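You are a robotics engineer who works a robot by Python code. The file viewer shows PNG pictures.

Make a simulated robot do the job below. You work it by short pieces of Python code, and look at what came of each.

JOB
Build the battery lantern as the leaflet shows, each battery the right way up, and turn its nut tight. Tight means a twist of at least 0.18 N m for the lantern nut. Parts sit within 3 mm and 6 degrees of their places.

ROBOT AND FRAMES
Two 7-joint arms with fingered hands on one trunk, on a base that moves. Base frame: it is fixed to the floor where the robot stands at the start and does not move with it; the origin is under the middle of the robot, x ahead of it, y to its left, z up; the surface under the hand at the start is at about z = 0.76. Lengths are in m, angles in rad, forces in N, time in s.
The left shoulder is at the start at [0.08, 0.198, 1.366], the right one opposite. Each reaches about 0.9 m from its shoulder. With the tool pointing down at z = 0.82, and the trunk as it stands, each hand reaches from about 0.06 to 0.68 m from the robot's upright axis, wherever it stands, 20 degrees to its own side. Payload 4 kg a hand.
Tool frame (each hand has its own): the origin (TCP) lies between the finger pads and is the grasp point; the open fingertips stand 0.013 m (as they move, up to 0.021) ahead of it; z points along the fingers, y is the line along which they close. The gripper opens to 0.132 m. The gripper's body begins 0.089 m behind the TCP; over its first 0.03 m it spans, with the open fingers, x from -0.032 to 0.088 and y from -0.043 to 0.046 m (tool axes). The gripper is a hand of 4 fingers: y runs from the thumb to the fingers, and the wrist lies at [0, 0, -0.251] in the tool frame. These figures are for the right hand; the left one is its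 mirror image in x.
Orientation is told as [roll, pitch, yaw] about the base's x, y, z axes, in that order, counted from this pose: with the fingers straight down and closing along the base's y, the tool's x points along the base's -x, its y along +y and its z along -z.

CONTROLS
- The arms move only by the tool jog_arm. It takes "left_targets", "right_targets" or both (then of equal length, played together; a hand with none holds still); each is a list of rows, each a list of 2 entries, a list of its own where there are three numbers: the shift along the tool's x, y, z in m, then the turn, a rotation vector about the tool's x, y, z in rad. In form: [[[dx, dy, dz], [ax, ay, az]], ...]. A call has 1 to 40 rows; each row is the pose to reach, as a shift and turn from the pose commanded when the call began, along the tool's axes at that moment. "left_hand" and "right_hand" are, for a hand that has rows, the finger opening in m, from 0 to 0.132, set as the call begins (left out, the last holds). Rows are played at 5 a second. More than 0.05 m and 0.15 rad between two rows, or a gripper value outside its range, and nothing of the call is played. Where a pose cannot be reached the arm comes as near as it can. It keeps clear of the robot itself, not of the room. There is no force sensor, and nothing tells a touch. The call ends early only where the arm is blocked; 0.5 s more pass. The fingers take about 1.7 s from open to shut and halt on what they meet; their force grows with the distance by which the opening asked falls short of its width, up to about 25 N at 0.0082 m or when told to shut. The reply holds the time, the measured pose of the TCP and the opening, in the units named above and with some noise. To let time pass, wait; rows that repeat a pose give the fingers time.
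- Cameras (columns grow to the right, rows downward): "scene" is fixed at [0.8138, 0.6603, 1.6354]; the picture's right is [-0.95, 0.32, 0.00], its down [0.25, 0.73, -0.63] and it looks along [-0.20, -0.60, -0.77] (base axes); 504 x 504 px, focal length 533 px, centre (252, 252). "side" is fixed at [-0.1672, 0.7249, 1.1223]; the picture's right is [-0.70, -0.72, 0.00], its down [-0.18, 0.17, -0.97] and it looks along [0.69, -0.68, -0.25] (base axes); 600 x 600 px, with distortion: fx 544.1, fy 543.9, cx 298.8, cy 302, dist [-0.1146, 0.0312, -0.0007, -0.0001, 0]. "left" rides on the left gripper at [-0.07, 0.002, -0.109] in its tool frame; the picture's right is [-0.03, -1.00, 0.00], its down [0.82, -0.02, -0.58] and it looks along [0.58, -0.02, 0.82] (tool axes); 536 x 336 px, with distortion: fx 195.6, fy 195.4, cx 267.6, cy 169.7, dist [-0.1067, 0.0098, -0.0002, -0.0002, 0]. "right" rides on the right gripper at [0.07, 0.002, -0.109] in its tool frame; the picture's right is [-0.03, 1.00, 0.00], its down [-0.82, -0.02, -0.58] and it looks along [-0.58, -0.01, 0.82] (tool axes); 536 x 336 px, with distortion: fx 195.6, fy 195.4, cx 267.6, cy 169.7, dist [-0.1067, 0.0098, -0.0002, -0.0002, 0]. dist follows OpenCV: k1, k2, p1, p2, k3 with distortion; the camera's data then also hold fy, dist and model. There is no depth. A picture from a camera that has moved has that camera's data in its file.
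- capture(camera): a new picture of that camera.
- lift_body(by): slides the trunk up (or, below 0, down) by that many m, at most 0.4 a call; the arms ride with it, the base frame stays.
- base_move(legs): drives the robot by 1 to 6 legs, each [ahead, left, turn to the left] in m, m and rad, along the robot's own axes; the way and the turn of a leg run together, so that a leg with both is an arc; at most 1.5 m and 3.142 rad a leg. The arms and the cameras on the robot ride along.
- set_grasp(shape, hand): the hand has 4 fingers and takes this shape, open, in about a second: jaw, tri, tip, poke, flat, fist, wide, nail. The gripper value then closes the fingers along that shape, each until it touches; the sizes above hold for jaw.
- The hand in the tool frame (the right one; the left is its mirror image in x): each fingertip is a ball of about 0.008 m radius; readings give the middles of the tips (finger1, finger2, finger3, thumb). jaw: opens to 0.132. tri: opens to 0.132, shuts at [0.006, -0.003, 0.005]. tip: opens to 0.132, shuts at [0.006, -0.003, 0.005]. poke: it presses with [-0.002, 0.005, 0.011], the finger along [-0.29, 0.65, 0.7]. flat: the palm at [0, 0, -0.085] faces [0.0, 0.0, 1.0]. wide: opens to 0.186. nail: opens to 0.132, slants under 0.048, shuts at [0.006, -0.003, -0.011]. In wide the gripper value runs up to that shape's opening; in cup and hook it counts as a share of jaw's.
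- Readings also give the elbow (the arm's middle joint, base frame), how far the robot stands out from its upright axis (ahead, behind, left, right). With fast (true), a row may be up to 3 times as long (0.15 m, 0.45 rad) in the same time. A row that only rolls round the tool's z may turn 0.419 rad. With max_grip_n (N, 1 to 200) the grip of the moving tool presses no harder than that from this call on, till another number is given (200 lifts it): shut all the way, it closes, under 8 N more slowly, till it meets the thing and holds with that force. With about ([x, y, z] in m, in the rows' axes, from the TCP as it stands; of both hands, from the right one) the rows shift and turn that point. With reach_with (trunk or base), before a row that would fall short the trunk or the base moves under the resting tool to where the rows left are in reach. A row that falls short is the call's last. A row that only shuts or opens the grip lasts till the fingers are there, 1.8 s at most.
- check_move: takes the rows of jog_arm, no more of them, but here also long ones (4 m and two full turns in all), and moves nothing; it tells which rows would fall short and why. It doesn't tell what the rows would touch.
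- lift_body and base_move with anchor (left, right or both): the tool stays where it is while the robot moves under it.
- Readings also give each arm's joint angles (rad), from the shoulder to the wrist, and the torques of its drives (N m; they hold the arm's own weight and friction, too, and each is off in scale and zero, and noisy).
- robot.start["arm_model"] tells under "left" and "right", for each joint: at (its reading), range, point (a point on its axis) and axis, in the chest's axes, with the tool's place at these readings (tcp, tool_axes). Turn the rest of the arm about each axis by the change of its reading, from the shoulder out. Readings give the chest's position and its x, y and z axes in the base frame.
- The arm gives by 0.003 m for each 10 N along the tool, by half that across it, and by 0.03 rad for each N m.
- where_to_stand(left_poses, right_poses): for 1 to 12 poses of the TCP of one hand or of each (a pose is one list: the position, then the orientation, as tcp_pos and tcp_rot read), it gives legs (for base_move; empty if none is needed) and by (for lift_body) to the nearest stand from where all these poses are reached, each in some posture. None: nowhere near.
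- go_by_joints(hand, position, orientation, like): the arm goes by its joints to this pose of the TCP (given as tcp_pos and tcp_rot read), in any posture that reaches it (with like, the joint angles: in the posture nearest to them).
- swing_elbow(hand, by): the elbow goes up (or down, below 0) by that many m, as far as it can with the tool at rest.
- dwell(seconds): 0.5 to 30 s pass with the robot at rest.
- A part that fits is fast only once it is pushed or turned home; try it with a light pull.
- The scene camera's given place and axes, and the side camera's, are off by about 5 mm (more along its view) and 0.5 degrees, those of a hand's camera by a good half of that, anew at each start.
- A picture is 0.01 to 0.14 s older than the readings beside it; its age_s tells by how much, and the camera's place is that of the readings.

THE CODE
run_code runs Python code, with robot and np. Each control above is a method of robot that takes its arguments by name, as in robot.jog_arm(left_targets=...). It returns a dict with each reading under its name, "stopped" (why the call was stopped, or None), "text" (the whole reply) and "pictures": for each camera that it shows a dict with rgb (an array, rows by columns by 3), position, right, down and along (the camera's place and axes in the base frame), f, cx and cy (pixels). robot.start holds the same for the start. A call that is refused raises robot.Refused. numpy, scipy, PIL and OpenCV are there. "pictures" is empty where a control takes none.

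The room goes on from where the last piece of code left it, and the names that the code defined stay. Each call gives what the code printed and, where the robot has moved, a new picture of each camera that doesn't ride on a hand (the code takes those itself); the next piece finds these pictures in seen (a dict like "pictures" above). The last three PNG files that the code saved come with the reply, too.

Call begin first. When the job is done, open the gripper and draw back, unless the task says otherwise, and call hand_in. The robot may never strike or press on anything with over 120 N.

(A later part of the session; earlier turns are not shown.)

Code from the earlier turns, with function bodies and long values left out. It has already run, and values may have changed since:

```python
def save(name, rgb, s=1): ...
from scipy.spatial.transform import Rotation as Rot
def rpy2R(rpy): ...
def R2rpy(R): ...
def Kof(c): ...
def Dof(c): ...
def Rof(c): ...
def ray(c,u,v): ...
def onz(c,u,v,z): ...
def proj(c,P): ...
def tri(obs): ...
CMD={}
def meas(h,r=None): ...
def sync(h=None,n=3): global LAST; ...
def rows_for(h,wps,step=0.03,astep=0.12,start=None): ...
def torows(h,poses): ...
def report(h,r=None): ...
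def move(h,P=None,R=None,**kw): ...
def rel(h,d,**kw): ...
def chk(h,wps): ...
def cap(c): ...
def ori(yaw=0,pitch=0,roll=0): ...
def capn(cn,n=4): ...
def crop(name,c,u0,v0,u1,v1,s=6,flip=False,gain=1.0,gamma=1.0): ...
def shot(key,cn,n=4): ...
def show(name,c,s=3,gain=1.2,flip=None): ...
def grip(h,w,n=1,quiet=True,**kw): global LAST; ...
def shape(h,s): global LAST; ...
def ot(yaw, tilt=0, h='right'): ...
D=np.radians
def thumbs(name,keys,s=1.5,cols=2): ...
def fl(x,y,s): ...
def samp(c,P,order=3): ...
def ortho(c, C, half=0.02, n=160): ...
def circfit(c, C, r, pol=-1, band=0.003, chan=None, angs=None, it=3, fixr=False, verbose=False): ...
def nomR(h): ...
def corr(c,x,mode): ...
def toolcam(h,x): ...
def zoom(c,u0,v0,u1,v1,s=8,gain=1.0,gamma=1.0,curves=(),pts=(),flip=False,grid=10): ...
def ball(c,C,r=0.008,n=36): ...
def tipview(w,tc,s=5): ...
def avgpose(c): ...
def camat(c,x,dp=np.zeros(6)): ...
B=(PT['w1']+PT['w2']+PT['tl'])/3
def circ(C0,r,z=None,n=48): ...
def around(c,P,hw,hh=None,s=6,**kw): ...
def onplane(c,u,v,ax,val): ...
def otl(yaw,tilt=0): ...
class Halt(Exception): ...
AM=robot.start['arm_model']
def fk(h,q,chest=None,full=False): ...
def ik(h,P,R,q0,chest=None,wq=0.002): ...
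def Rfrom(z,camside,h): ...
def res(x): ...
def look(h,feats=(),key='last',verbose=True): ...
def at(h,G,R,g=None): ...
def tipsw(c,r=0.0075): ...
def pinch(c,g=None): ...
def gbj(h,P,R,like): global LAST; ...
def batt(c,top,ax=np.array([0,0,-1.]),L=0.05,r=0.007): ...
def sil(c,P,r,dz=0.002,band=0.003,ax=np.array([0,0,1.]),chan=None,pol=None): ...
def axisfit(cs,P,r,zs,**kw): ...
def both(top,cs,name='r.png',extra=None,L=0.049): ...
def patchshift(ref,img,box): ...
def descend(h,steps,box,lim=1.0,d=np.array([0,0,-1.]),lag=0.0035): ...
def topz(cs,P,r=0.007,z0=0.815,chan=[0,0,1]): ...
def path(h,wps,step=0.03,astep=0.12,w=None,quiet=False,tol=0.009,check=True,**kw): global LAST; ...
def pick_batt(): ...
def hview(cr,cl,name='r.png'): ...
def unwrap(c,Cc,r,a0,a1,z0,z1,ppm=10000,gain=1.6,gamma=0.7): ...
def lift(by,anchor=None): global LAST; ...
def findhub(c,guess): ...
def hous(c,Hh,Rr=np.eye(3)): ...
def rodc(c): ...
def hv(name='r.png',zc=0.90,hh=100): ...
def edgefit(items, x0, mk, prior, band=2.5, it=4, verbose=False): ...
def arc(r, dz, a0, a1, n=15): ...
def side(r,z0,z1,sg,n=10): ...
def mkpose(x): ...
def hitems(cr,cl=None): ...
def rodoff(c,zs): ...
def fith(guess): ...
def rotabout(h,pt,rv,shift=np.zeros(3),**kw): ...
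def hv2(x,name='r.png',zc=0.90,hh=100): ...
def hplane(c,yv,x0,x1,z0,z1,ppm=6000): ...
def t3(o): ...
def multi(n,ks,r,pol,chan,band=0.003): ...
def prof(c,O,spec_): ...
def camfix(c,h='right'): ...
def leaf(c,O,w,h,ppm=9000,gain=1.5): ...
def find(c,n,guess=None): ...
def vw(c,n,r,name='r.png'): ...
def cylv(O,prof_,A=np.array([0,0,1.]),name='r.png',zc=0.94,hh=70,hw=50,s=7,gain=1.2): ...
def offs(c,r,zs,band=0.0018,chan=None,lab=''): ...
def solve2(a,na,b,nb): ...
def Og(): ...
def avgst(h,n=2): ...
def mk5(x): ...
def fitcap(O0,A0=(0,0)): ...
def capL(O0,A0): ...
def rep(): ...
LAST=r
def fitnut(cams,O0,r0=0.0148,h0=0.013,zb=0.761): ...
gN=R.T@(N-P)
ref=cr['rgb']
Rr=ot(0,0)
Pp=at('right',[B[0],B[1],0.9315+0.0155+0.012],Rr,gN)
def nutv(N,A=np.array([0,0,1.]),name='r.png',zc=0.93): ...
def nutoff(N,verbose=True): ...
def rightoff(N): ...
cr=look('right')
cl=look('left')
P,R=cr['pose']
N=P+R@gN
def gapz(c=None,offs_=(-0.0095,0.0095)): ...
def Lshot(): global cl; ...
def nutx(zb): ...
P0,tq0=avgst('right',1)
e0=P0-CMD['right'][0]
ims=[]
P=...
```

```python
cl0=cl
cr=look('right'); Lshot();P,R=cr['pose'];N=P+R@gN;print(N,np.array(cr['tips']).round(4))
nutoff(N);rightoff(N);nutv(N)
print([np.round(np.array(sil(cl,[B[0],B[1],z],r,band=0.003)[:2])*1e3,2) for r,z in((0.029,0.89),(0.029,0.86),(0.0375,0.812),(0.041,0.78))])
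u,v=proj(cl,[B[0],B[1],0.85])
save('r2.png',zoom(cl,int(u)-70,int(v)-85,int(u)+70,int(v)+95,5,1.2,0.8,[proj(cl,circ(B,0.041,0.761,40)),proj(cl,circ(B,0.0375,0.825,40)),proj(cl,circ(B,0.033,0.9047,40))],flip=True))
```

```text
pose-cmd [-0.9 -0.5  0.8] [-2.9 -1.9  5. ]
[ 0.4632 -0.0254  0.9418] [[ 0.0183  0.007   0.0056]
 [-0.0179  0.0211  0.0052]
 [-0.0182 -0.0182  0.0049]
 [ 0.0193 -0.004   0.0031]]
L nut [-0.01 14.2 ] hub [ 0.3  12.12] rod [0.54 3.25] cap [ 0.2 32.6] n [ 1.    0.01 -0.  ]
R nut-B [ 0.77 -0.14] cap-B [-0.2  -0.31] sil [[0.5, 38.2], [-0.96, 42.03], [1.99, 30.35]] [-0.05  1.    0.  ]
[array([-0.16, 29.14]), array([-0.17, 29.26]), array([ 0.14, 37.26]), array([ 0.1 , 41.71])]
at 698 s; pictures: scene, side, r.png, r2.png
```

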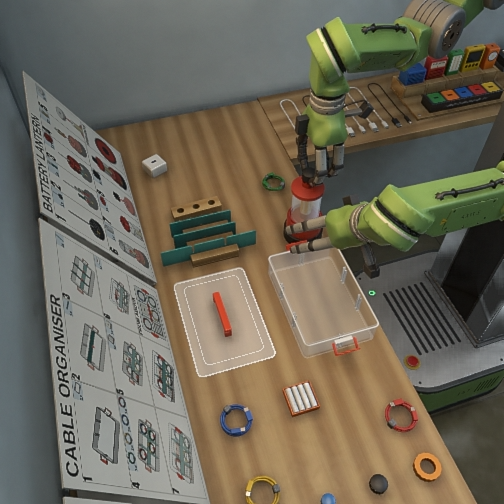

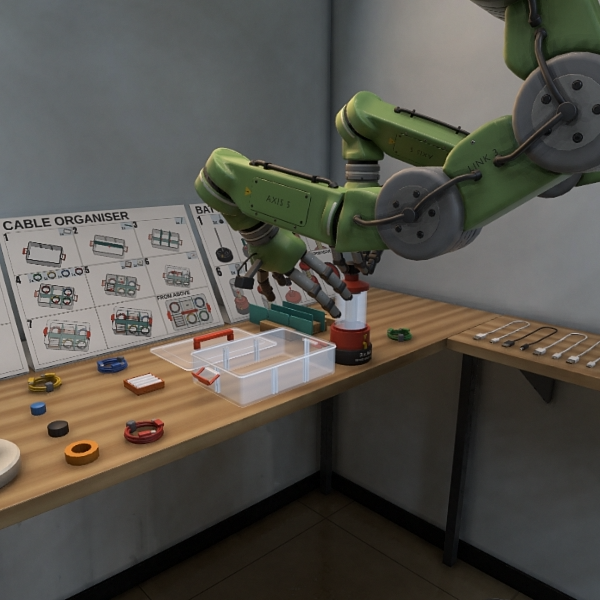

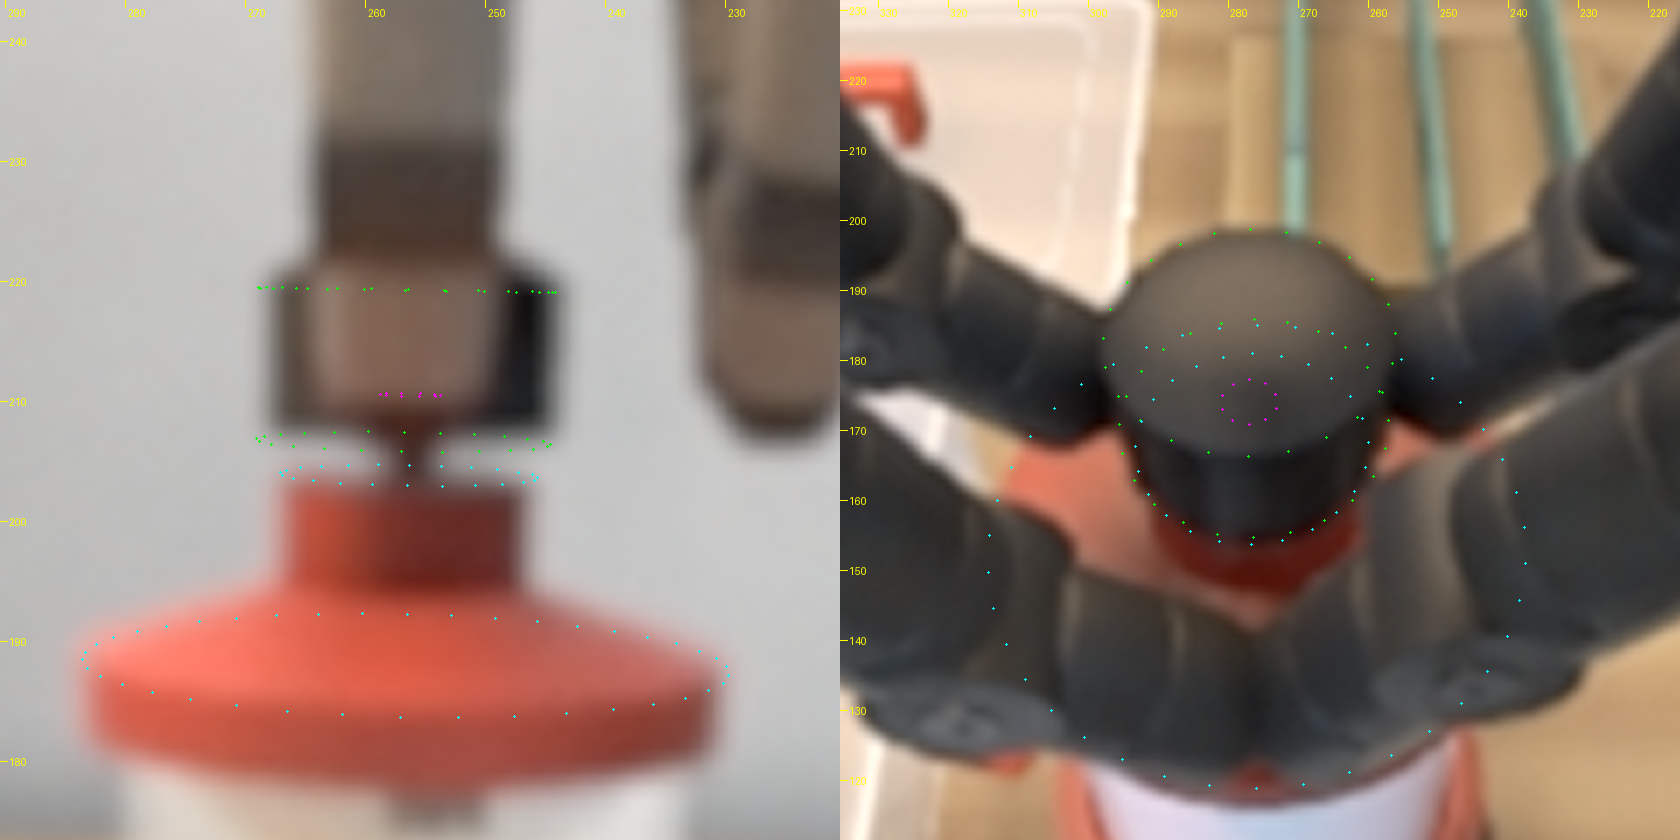

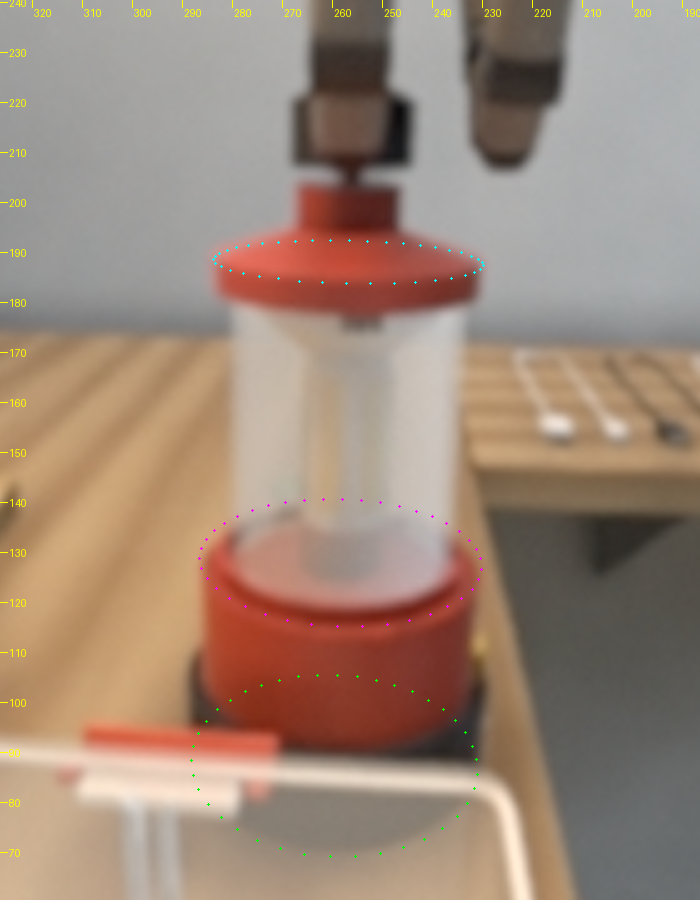

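```python
gN2=np.array([-0.018,0.0020,gN[2]])
AX=CMD['right'][0]+CMD['right'][1]@gN2; hd=0.0; print(AX)
def turn(dh,dz=0.0,dxy=(0,0),h='right',astep=0.12):
    global hd,AX
    n=max(1,int(np.ceil(abs(D(dh))/astep)));wps=[]
    for i in range(1,n+1):
        R=ot(D(hd+dh*i/n),0,h);wps.append((at(h,AX+np.array([dxy[0],dxy[1],dz])*i/n,R,gN2),R))
    path(h,wps,astep=astep+0.02,quiet=True,check=False)
    hd+=dh;AX=AX+[dxy[0],dxy[1],dz]
def status(ims=None):
    P,tq=avgst('right',1);Lshot();g=gapz();b=sil(cl,[B[0],B[1],0.902],0.033,dz=0.001,band=0.004)
    Pm,Rm=meas('right');rz=Rot.from_matrix(Rm@CMD['right'][1].T).as_rotvec()
    print(round(hd),'AXz',round(AX[2],4),'lag',np.round((P-CMD['right'][0])*1e3,1),'rz',rz[2].round(3),'tq',np.round(tq,2),'gap',g.round(4),'capx',np.round(np.array(b[:2])*1e3,2),'j7',LAST['right_joint angles'][6])
    if ims is not None:
        u,v=proj(cl,[B[0],B[1],0.865]);ims.append(zoom(cl,int(u)-45,int(v)-75,int(u)+45,int(v)+80,5,1.4,0.75,[],flip=True))
    return g,b[0],tq
ims=[]
status()
turn(0,-0.001);status()
turn(0,-0.0007);status(ims)
for k in range(3):
    turn(-25,-0.0001);g,bx,tq=status(ims)
    if abs(bx)>0.003: break
save('r.png',np.hstack(ims))
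```

```text
[ 0.4632 -0.0251  0.941 ]
0 AXz 0.941 lag [-1.2 -0.8  1.3] rz 0.006 tq [-0.07  8.38 12.81  6.28 -0.14 -0.18 -0.24] gap [0.9274 0.9274] capx [ 0.06 32.45] j7 -0.166
0 AXz 0.94 lag [-0.8 -0.6  1.9] rz 0.006 tq [ 0.15  7.53 11.88  5.66 -0.24 -0.28 -0.22] gap [0.9272 0.9272] capx [ 0.6 32.7] j7 -0.169
0 AXz 0.9393 lag [-0.8 -0.6  2.5] rz 0.006 tq [ 0.05  7.49 11.86  5.64 -0.23 -0.29 -0.23] gap [0.9272 0.9272] capx [ 0.65 32.66] j7 -0.169
-25 AXz 0.9392 lag [-0.9 -0.8  2.5] rz -0.002 tq [ 0.22  7.23 11.49  5.39 -0.21 -0.28 -0.21] gap [0.9269 0.9253] capx [ 0.61 32.7 ] j7 0.267
-50 AXz 0.9391 lag [-0.1 -1.2  2. ] rz -0.001 tq [ 0.2   7.52 11.51  5.41 -0.23 -0.29 -0.2 ] gap [0.927  0.9271] capx [ 0.69 32.61] j7 0.682
-75 AXz 0.939 lag [-1.7 -1.7  2.3] rz 0.005 tq [-0.02  7.89 11.95  5.68 -0.07 -0.14 -0.2 ] gap [0.9265 0.9269] capx [ 0.7 32.7] j7 1.07
at 711 s; pictures: scene, side, r.png
```

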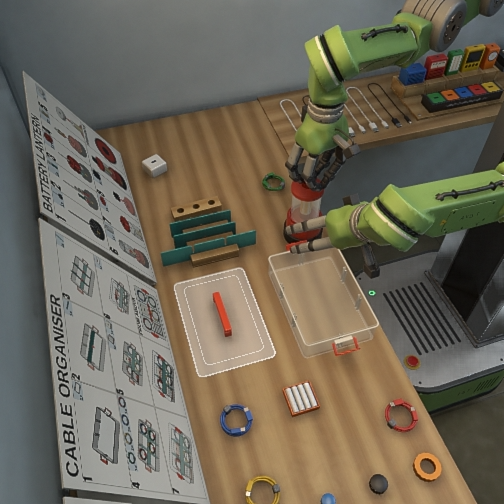

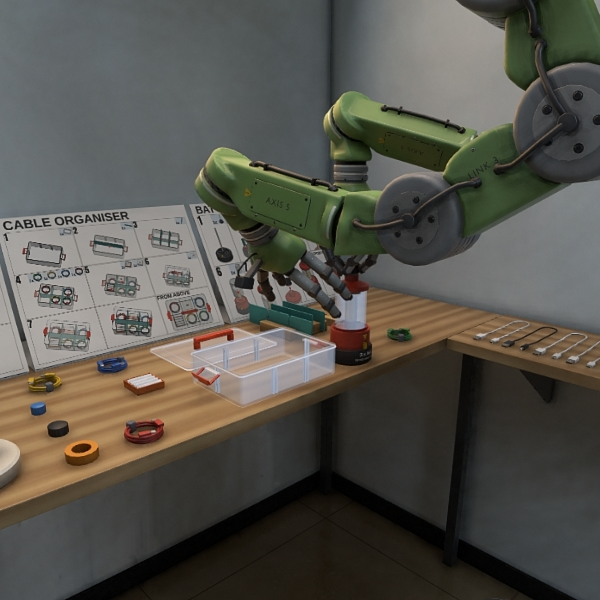

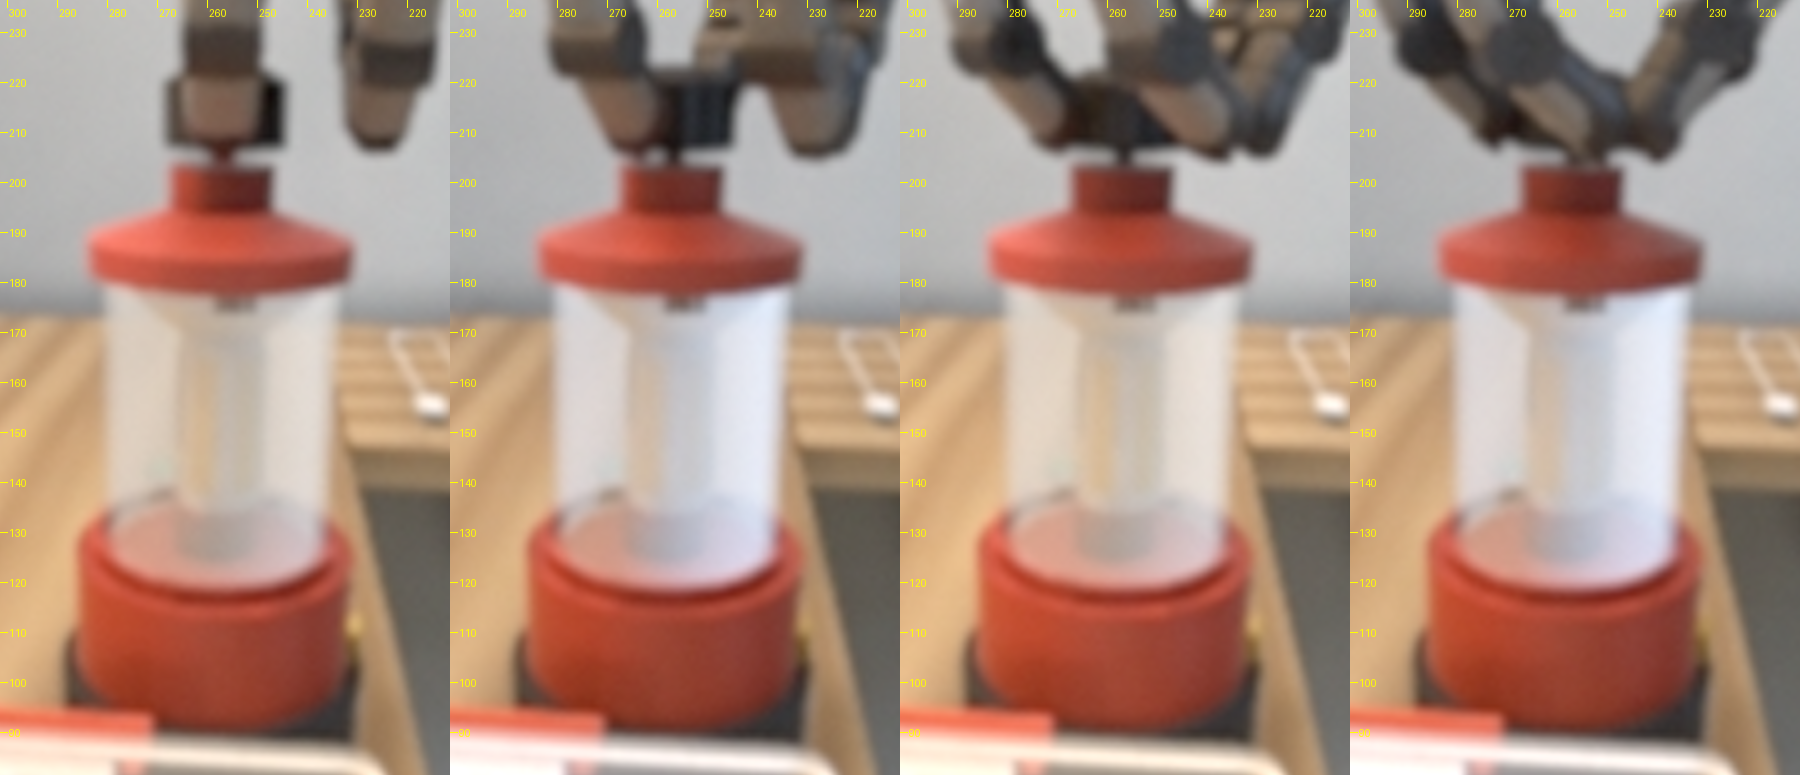

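```python
ims=[]
for k in range(4):
    turn(-25,-0.0001);g,bx,tq=status(ims)
    if abs(bx)>0.003: break
save('r.png',np.hstack(ims))
cr=look('right')
show('r2.png',cr,3)
```

```text
-100 AXz 0.9389 lag [-0.7 -1.5  2.1] rz -0.001 tq [-0.77  8.18 12.04  5.68  0.26  0.17 -0.22] gap [0.9269 0.9264] capx [ 0.55 32.75] j7 1.464
-125 AXz 0.9388 lag [-0.6 -0.9  3.2] rz -0.001 tq [ 0.13  9.62 12.64  6.11 -0.2  -0.05 -0.23] gap [0.9268 0.9267] capx [ 0.85 32.84] j7 1.869
-150 AXz 0.9387 lag [-0.2 -1.3  1.8] rz -0.0 tq [-0.15  8.88 11.92  5.5  -0.06 -0.22 -0.23] gap [0.9256 0.927 ] capx [ 1.05 32.56] j7 2.281
-175 AXz 0.9386 lag [-0.  -0.8  0.6] rz 0.002 tq [-0.47  8.92 12.04  5.66  0.08 -0.05 -0.22] gap [0.9265 0.9268] capx [ 1.   32.51] j7 2.698
  pose-cmd [-1.1 -0.7  0.5] [-3.  -0.1  3.6]
at 725 s; pictures: scene, side, r.png, r2.png
```

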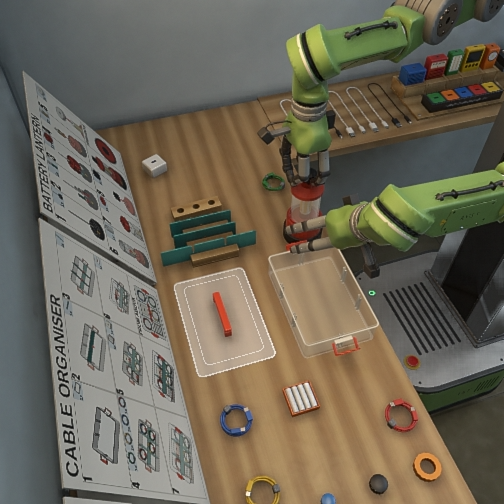

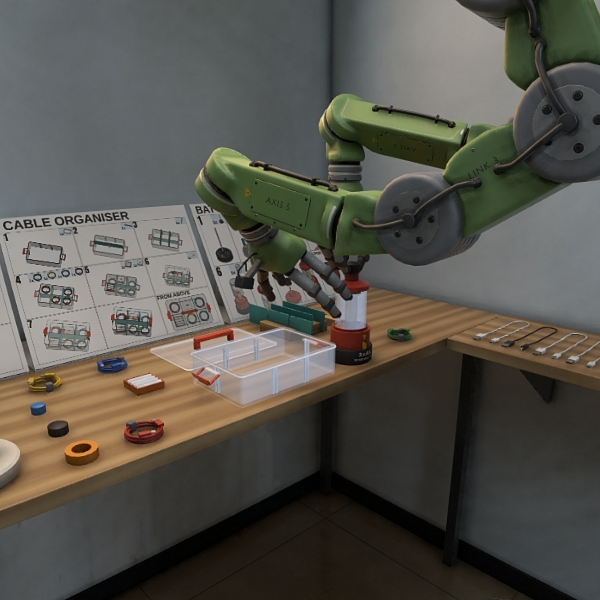

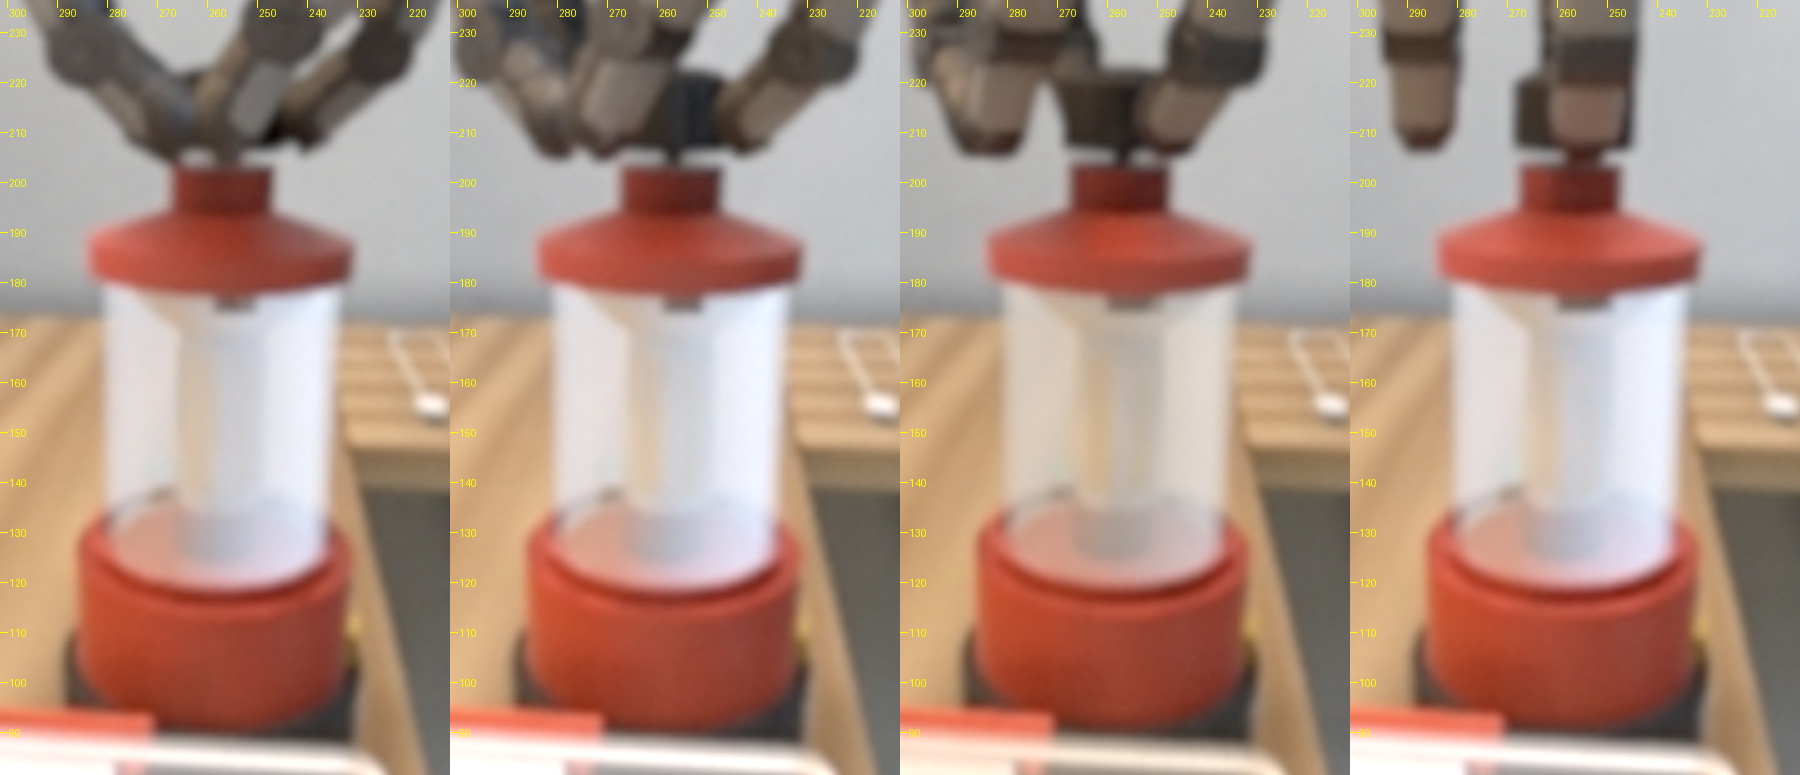

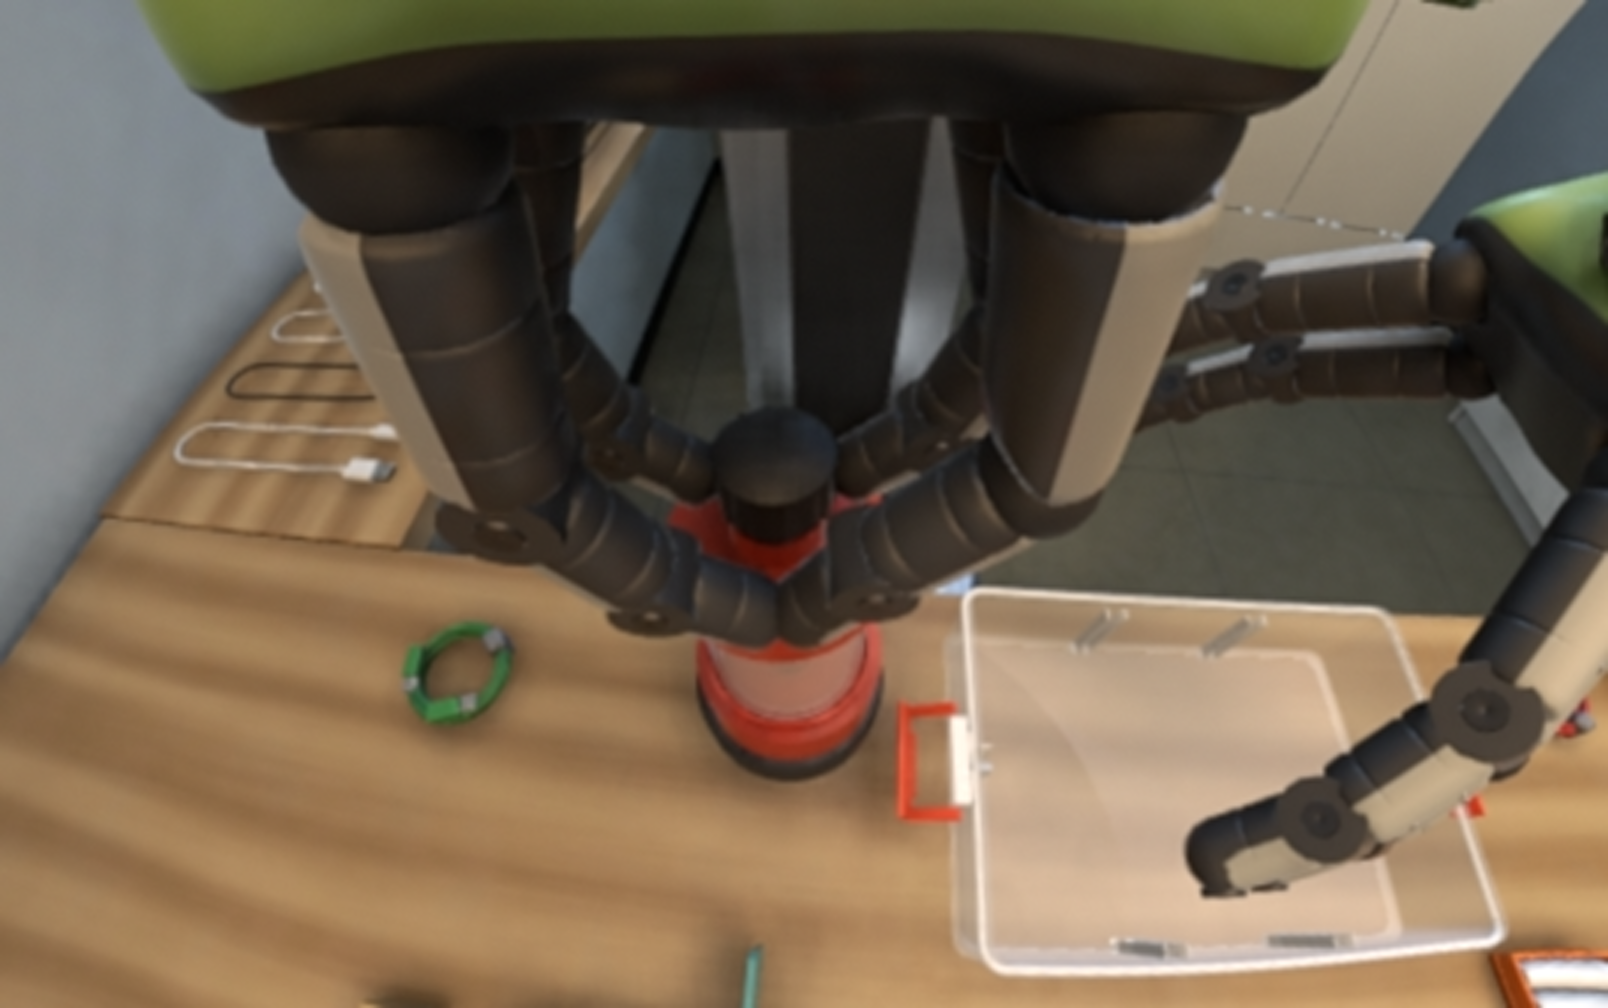

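```python
turn(0,0.0015)
grip('right',0.046,5,quiet=False)
turn(0,0.004)
Lshot();print('free gap',gapz())
def turnfree(dh):
    turn(dh,0,astep=0.14)
turnfree(175)
Lshot();print('gap',gapz());u,v=proj(cl,[B[0],B[1],0.93]);im0=zoom(cl,int(u)-35,int(v)-30,int(u)+35,int(v)+30,12,1.4,0.75,[],flip=True)
turnfree(140)
turn(0,0.9410-AX[2])
print(AX,hd,LAST['right_joint angles'])
cr=look('right')
P,R=cr['pose'];N=P+R@gN2
im1=zoom(cr,215,125,335,228,7,1.6,0.75,tipsw(cr)+[proj(cr,circ(N,0.0148,n=24))],flip=True)
save('r.png',np.hstack([im0,im1[:720]]))
```

```text
right w 0.0475 [[0.0178, 0.0305, 0.0051], [-0.0174, 0.0308, 0.0056], [-0.0184, -0.0318, 0.0049], [0.0187, -0.0313, 0.0048]] None
free gap [0.9266 0.9265]
gap [0.9268 0.9264]
[ 0.4632 -0.0251  0.941 ] 140.0 [-0.387, -0.173, 1.206, 0.948, 1.082, -2.625, -2.538]
  pose-cmd [-0.3  0.3  1. ] [-3.3  2.7 -6.1]
at 739 s; pictures: scene, side, r.png
```

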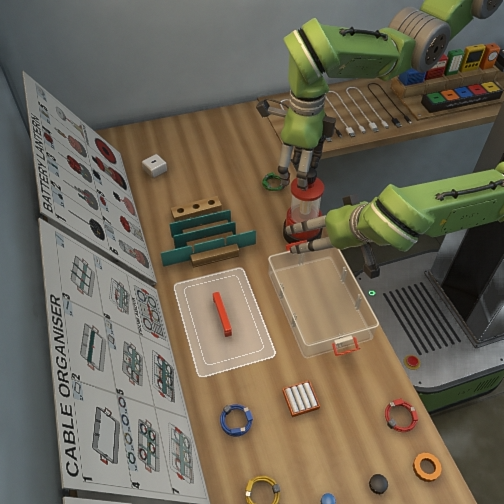

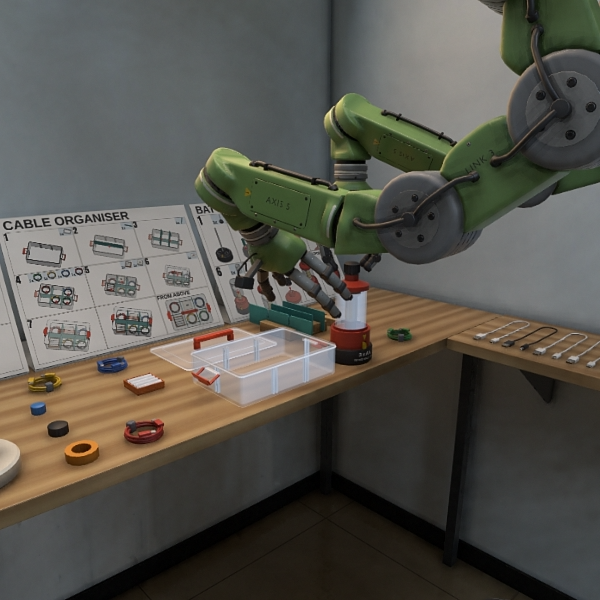

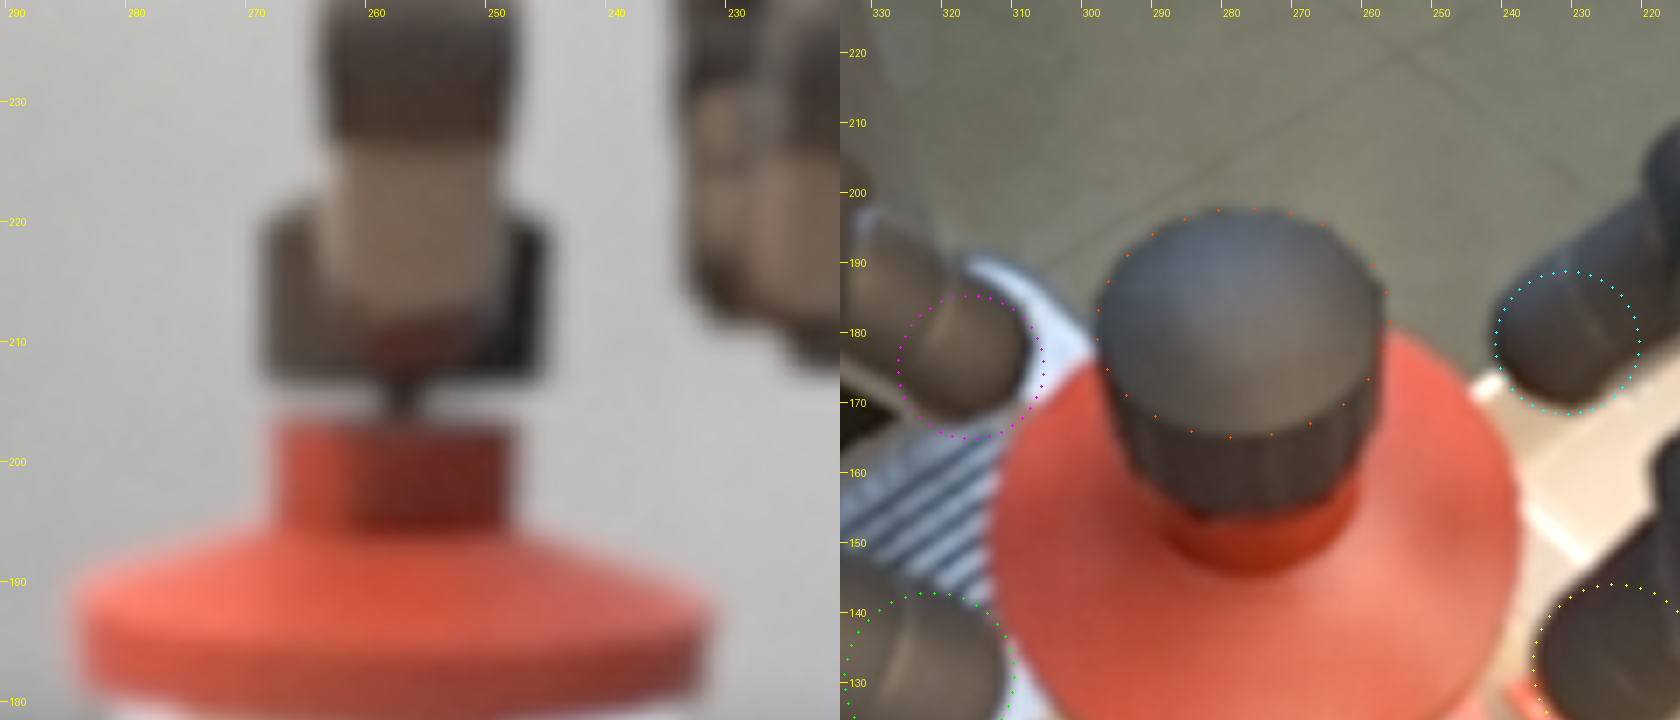

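```python
def keyang(c):
    a=np.radians(np.arange(90,270,0.5));best=[]
    pts=np.stack([B[0]+0.039*np.cos(a),B[1]+0.039*np.sin(a),0*a+0.797],-1)
    S=np.mean([samp(c,pts+[0,0,dz]) for dz in(-0.002,0,0.002)],0);s=(S[:,1]-S[:,2])/(S.sum(1)+1)+0.0
    j=s.argmax();k=s>s[j]-0.25*(s[j]-np.median(s));return round(float(np.degrees(a[k].mean())),1)
def status(ims=None):
    P,tq=avgst('right',1);Lshot();g=gapz();b=sil(cl,[B[0],B[1],0.902],0.033,dz=0.001,band=0.004)
    Pm,Rm=meas('right');rz=Rot.from_matrix(Rm@CMD['right'][1].T).as_rotvec()
    print(round(hd),'AXz',round(AX[2],4),'lag',np.round((P-CMD['right'][0])*1e3,1),'rz',rz[2].round(3),'tq',np.round(tq,2),'gap',g.round(4),'capx',np.round(np.array(b[:2])*1e3,2),'j7',LAST['right_joint angles'][6])
    if ims is not None:
        u,v=proj(cl,[B[0],B[1],0.865]);ims.append(zoom(cl,int(u)-32,int(v)-75,int(u)+32,int(v)+80,4,1.4,0.75,[],flip=True))
    return g,b[0],tq
gN2[1]=0.001;turn(0,0)
grip('right',0.0,6,quiet=False,max_grip_n=6)
grip('right',0.0,3,quiet=False,max_grip_n=11)
ims=[];status()
turn(0,-0.001)
for dh in (-50,-45,-45,-45,-45,-45,-45):
    turn(dh,dh/360*0.0012);g,bx,tq=status(ims)
    if abs(bx)>0.003 or tq[6]>-0.1: break
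save('r.png',np.hstack(ims))
```

```text
right w 0.007 [[0.0181, 0.0054, 0.005], [-0.0174, 0.022, 0.0047], [-0.0183, -0.0183, 0.0054], [0.0191, -0.0049, 0.005]] None
right w 0.007 [[0.0181, 0.0054, 0.005], [-0.0182, 0.0204, 0.0049], [-0.0183, -0.0183, 0.0054], [0.0191, -0.0049, 0.005]] None
140 AXz 0.941 lag [-0.8  0.3  1.5] rz -0.005 tq [-0.17 10.71 13.11  6.64 -0.05  0.04 -0.21] gap [0.9267 0.9266] capx [ 1.09 32.61] j7 -2.539
90 AXz 0.9398 lag [-0.1 -0.5  0.5] rz -0.002 tq [-0.65  9.2  12.54  6.31  0.13  0.13 -0.26] gap [0.9267 0.9267] capx [ 1.4  32.49] j7 -1.784
45 AXz 0.9397 lag [-0.6 -0.7  1.6] rz -0.001 tq [-0.71  8.11 12.16  6.04  0.2   0.21 -0.26] gap [0.9267 0.9266] capx [ 0.2  32.21] j7 -1.037
0 AXz 0.9395 lag [-1.2 -0.7  1.5] rz 0.0 tq [-0.51  8.08 12.28  6.01  0.06  0.12 -0.24] gap [0.9265 0.9263] capx [-1.09 32.51] j7 -0.199
-45 AXz 0.9394 lag [-0.  -1.4  2.1] rz -0.001 tq [-0.32  8.43 12.36  6.06  0.05  0.28 -0.25] gap [0.9268 0.9264] capx [-1.45 32.56] j7 0.55
-90 AXz 0.9392 lag [ 0.1 -1.1  1.5] rz -0.0 tq [ 0.03  9.08 13.2   6.51 -0.2  -0.17 -0.23] gap [0.9256 0.9255] capx [ 1.21 33.2 ] j7 1.285
-135 AXz 0.9391 lag [ 0.  -0.  -0.2] rz 0.004 tq [-0.09  9.62 12.23  5.64 -0.08 -0.19 -0.25] gap [0.9262 0.9259] capx [ 3.63 32.95] j7 2.021
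at 766 s; pictures: scene, side, r.png
```

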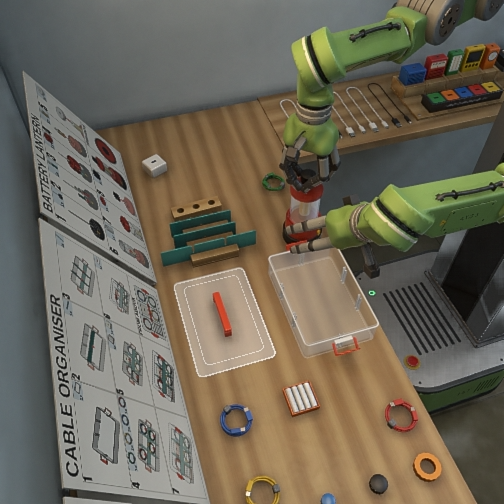

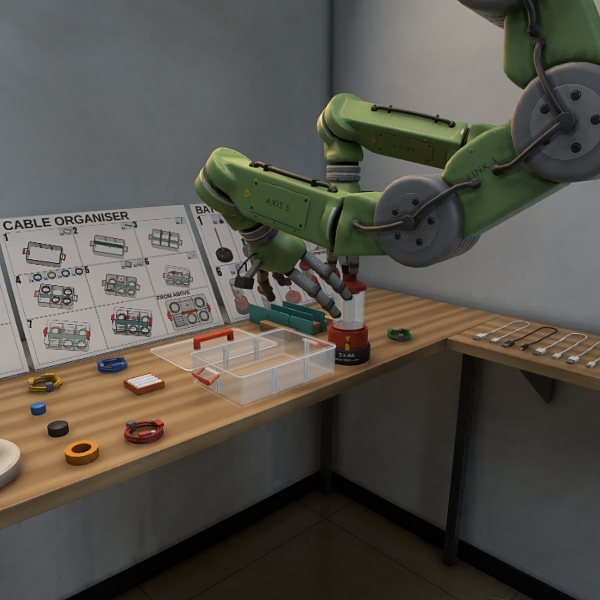

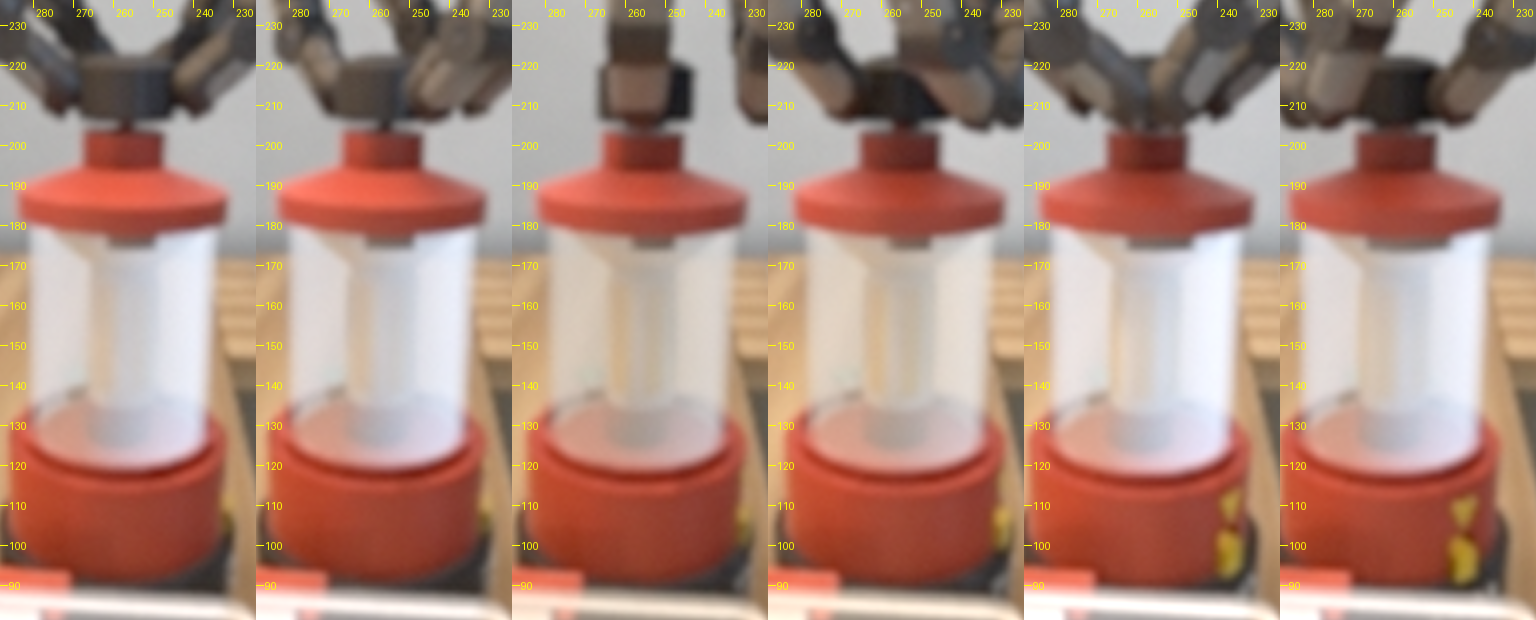

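```python
turn(0,0.001)
grip('right',0.046,5,quiet=False)
turn(0,0.04)
turnfree(135)
Lshot();print('gap',gapz(),'key',keyang(cl))
print([np.round(np.array(sil(cl,[B[0],B[1],z],r,band=0.005)[:2])*1e3,2) for r,z in((0.0148,0.934),(0.033,0.902),(0.029,0.86),(0.0375,0.812))])
cr=look('right')
save('r.png',zoom(cr,200,70,350,210,6,1.3,0.8,[proj(cr,circ(B,0.0148,0.941,24)),proj(cr,circ(B,0.033,0.9047,40)),proj(cr,circ(B,0.041,0.761,40))],flip=True))
GC_=np.array([0,0,0.005])
for hh,tt in ((50,55),(60,55),(70,55),(85,55),(100,55),(70,62)):
    Rh=ot(D(hh),D(tt));Ph=at('right',[B[0],B[1],0.798],Rh,GC_)
    q,e=ik('right',Ph,Rh,[-0.2,-0.4,1.3,1.0,1.5,-2.4,-2.0]);print(hh,tt,np.round(q,2),round(e,4),np.round(Ph-Rh[:,2]*0.251,3))
    chk('right',[(np.array([0.47,-0.15,0.96]),ot(D(40),0.3)),(Ph-Rh[:,2]*0.07,Rh),(Ph,Rh)])
print(AM['right']['range'])
```

```text
right w 0.0458 [[0.0184, 0.0309, 0.0052], [-0.0191, 0.0314, 0.0053], [-0.0177, -0.0308, 0.0046], [0.0193, -0.0309, 0.0056]] None
gap [0.9263 0.9256] key 120.8
[array([ 3.32, 14.39]), array([ 3.6 , 33.09]), array([ 3.44, 29.64]), array([ 3.69, 37.3 ])]
  pose-cmd [-0.9 -0.9  0.7] [-3.4 -1.6  1.4]
50 55 [-0.05 -0.73  0.9   1.25  1.17 -1.03 -2.53] 0.0001 [ 0.328 -0.186  0.945]
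every row is in reach
right fingertips at the last pose, as now bent (base frame): [[0.432, -0.014, 0.785], [0.445, 0.002, 0.814], [0.493, -0.038, 0.814], [0.479, -0.054, 0.784]]
60 55 [ 0.03 -0.63  0.9   1.16  1.31 -1.28 -2.61] 0.0001 [ 0.358 -0.207  0.945]
every row is in reach
right fingertips at the last pose, as now bent (base frame): [[0.431, -0.019, 0.785], [0.441, -0.001, 0.814], [0.495, -0.032, 0.814], [0.484, -0.051, 0.784]]
70 55 [ 0.08 -0.51  0.88  1.06  1.41 -1.51 -2.66] 0.0 [ 0.391 -0.222  0.945]
every row is in reach
right fingertips at the last pose, as now bent (base frame): [[0.43, -0.025, 0.785], [0.437, -0.006, 0.814], [0.495, -0.027, 0.814], [0.488, -0.047, 0.784]]
85 55 [ 0.1  -0.29  0.83  0.89  1.53 -1.81 -2.7 ] 0.0 [ 0.444 -0.234  0.945]
every row is in reach
right fingertips at the last pose, as now bent (base frame): [[0.431, -0.034, 0.785], [0.433, -0.013, 0.814], [0.494, -0.018, 0.814], [0.493, -0.04, 0.784]]
100 55 [ 0.08 -0.04  0.71  0.72  1.62 -2.06 -2.74] 0.0 [ 0.499 -0.232  0.945]
every row is in reach
right fingertips at the last pose, as now bent (base frame): [[0.434, -0.042, 0.785], [0.43, -0.021, 0.814], [0.491, -0.01, 0.814], [0.495, -0.031, 0.784]]
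70 62 [ 0.13 -0.48  0.84  0.99  1.56 -1.52 -2.79] 0.0 [ 0.385 -0.237  0.918]
every row is in reach
right fingertips at the last pose, as now bent (base frame): [[0.431, -0.023, 0.784], [0.436, -0.007, 0.815], [0.494, -0.029, 0.816], [0.489, -0.045, 0.783]]
[[-1.8675, 1.8675], [-1.15192, 2.16421], [-0.45379, 1.65806], [0.03491, 2.56563], [-2.86234, 2.86234], [-2.86234, 2.86234], [-3.00197, 3.00197]]
at 775 s; pictures: scene, side, r.png
```

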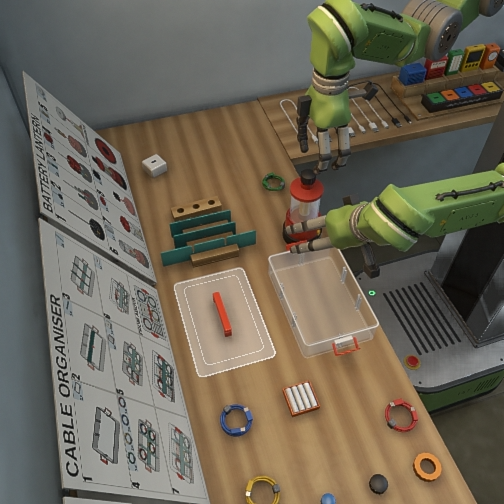

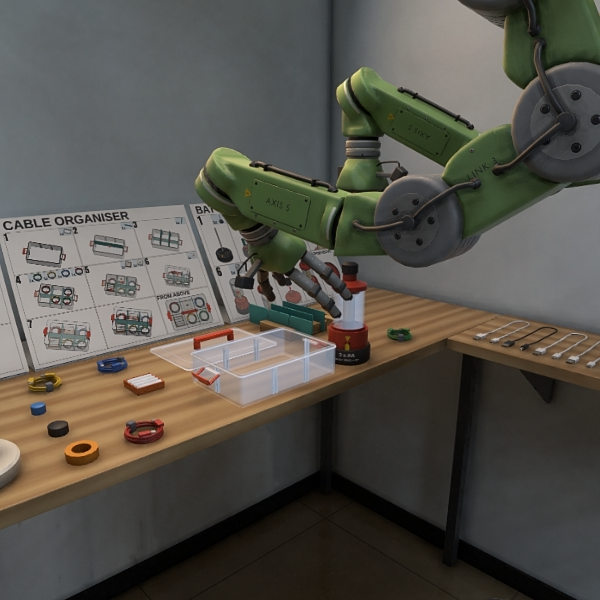

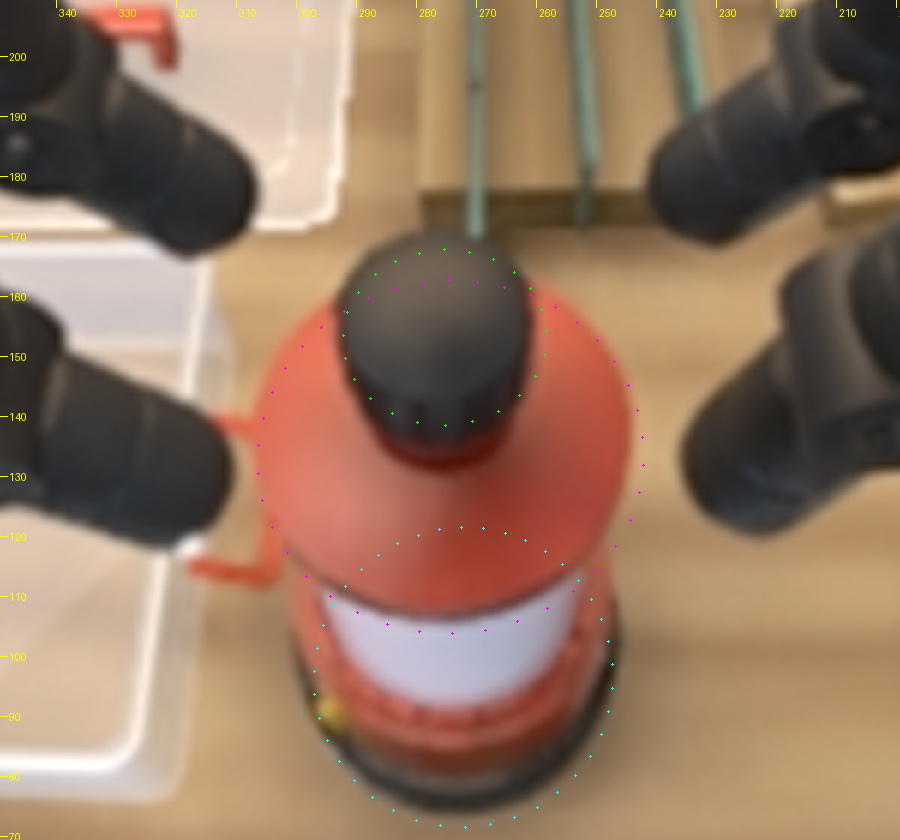

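```python
B0=B.copy();B[:2]=[0.4660,-0.0240]
Rh=ot(D(64),D(55));Ph=at('right',[B[0],B[1],0.799],Rh,GC_)
move('right',CMD['right'][0]+[0,-0.06,0.01],quiet=True)
path('right',[(np.array([0.47,-0.15,0.96]),ot(D(40),0.3)),(Ph-Rh[:,2]*0.10+[0,0,0.02],Rh),(Ph-Rh[:,2]*0.06,Rh)],w=0.118)
print(LAST['right_joint angles'],LAST['right_elbow'])
cr=look('right');Lshot()
save('r.png',zoom(cr,140,60,410,280,4,1.3,0.8,tipsw(cr)+[proj(cr,circ(B,0.0375,0.825,40)),proj(cr,circ(B,0.041,0.761,40)),proj(cr,circ(B,0.041,0.792,40))],flip=True))
print([np.round(np.array(sil(cr,[B[0],B[1],z],r,band=0.004)[:2])*1e3,2) for r,z in((0.029,0.86),(0.0375,0.812),(0.041,0.777))])
show('r2.png',cl,3)
```

```text
[right] t=779.8 pos [ 0.4436 -0.0732  0.8364] rot [ 0.002 -0.96   1.111] err(mm) [ 0.9 -1.3  0.1] rerr [ 0.001  0.001 -0.004] w 0.1186 stopped None
[0.222, -0.457, 0.515, 1.585, 1.459, -1.705, -2.428] [0.0495, -0.1894, 0.9955]
  pose-cmd [ 0.3 -1.6  0.7] [-1.2  1.  -3.3]
[array([-0.29, 30.81]), array([ 0.72, 37.62]), array([ 1.02, 42.87])]
at 780 s; pictures: scene, side, r.png, r2.png
```

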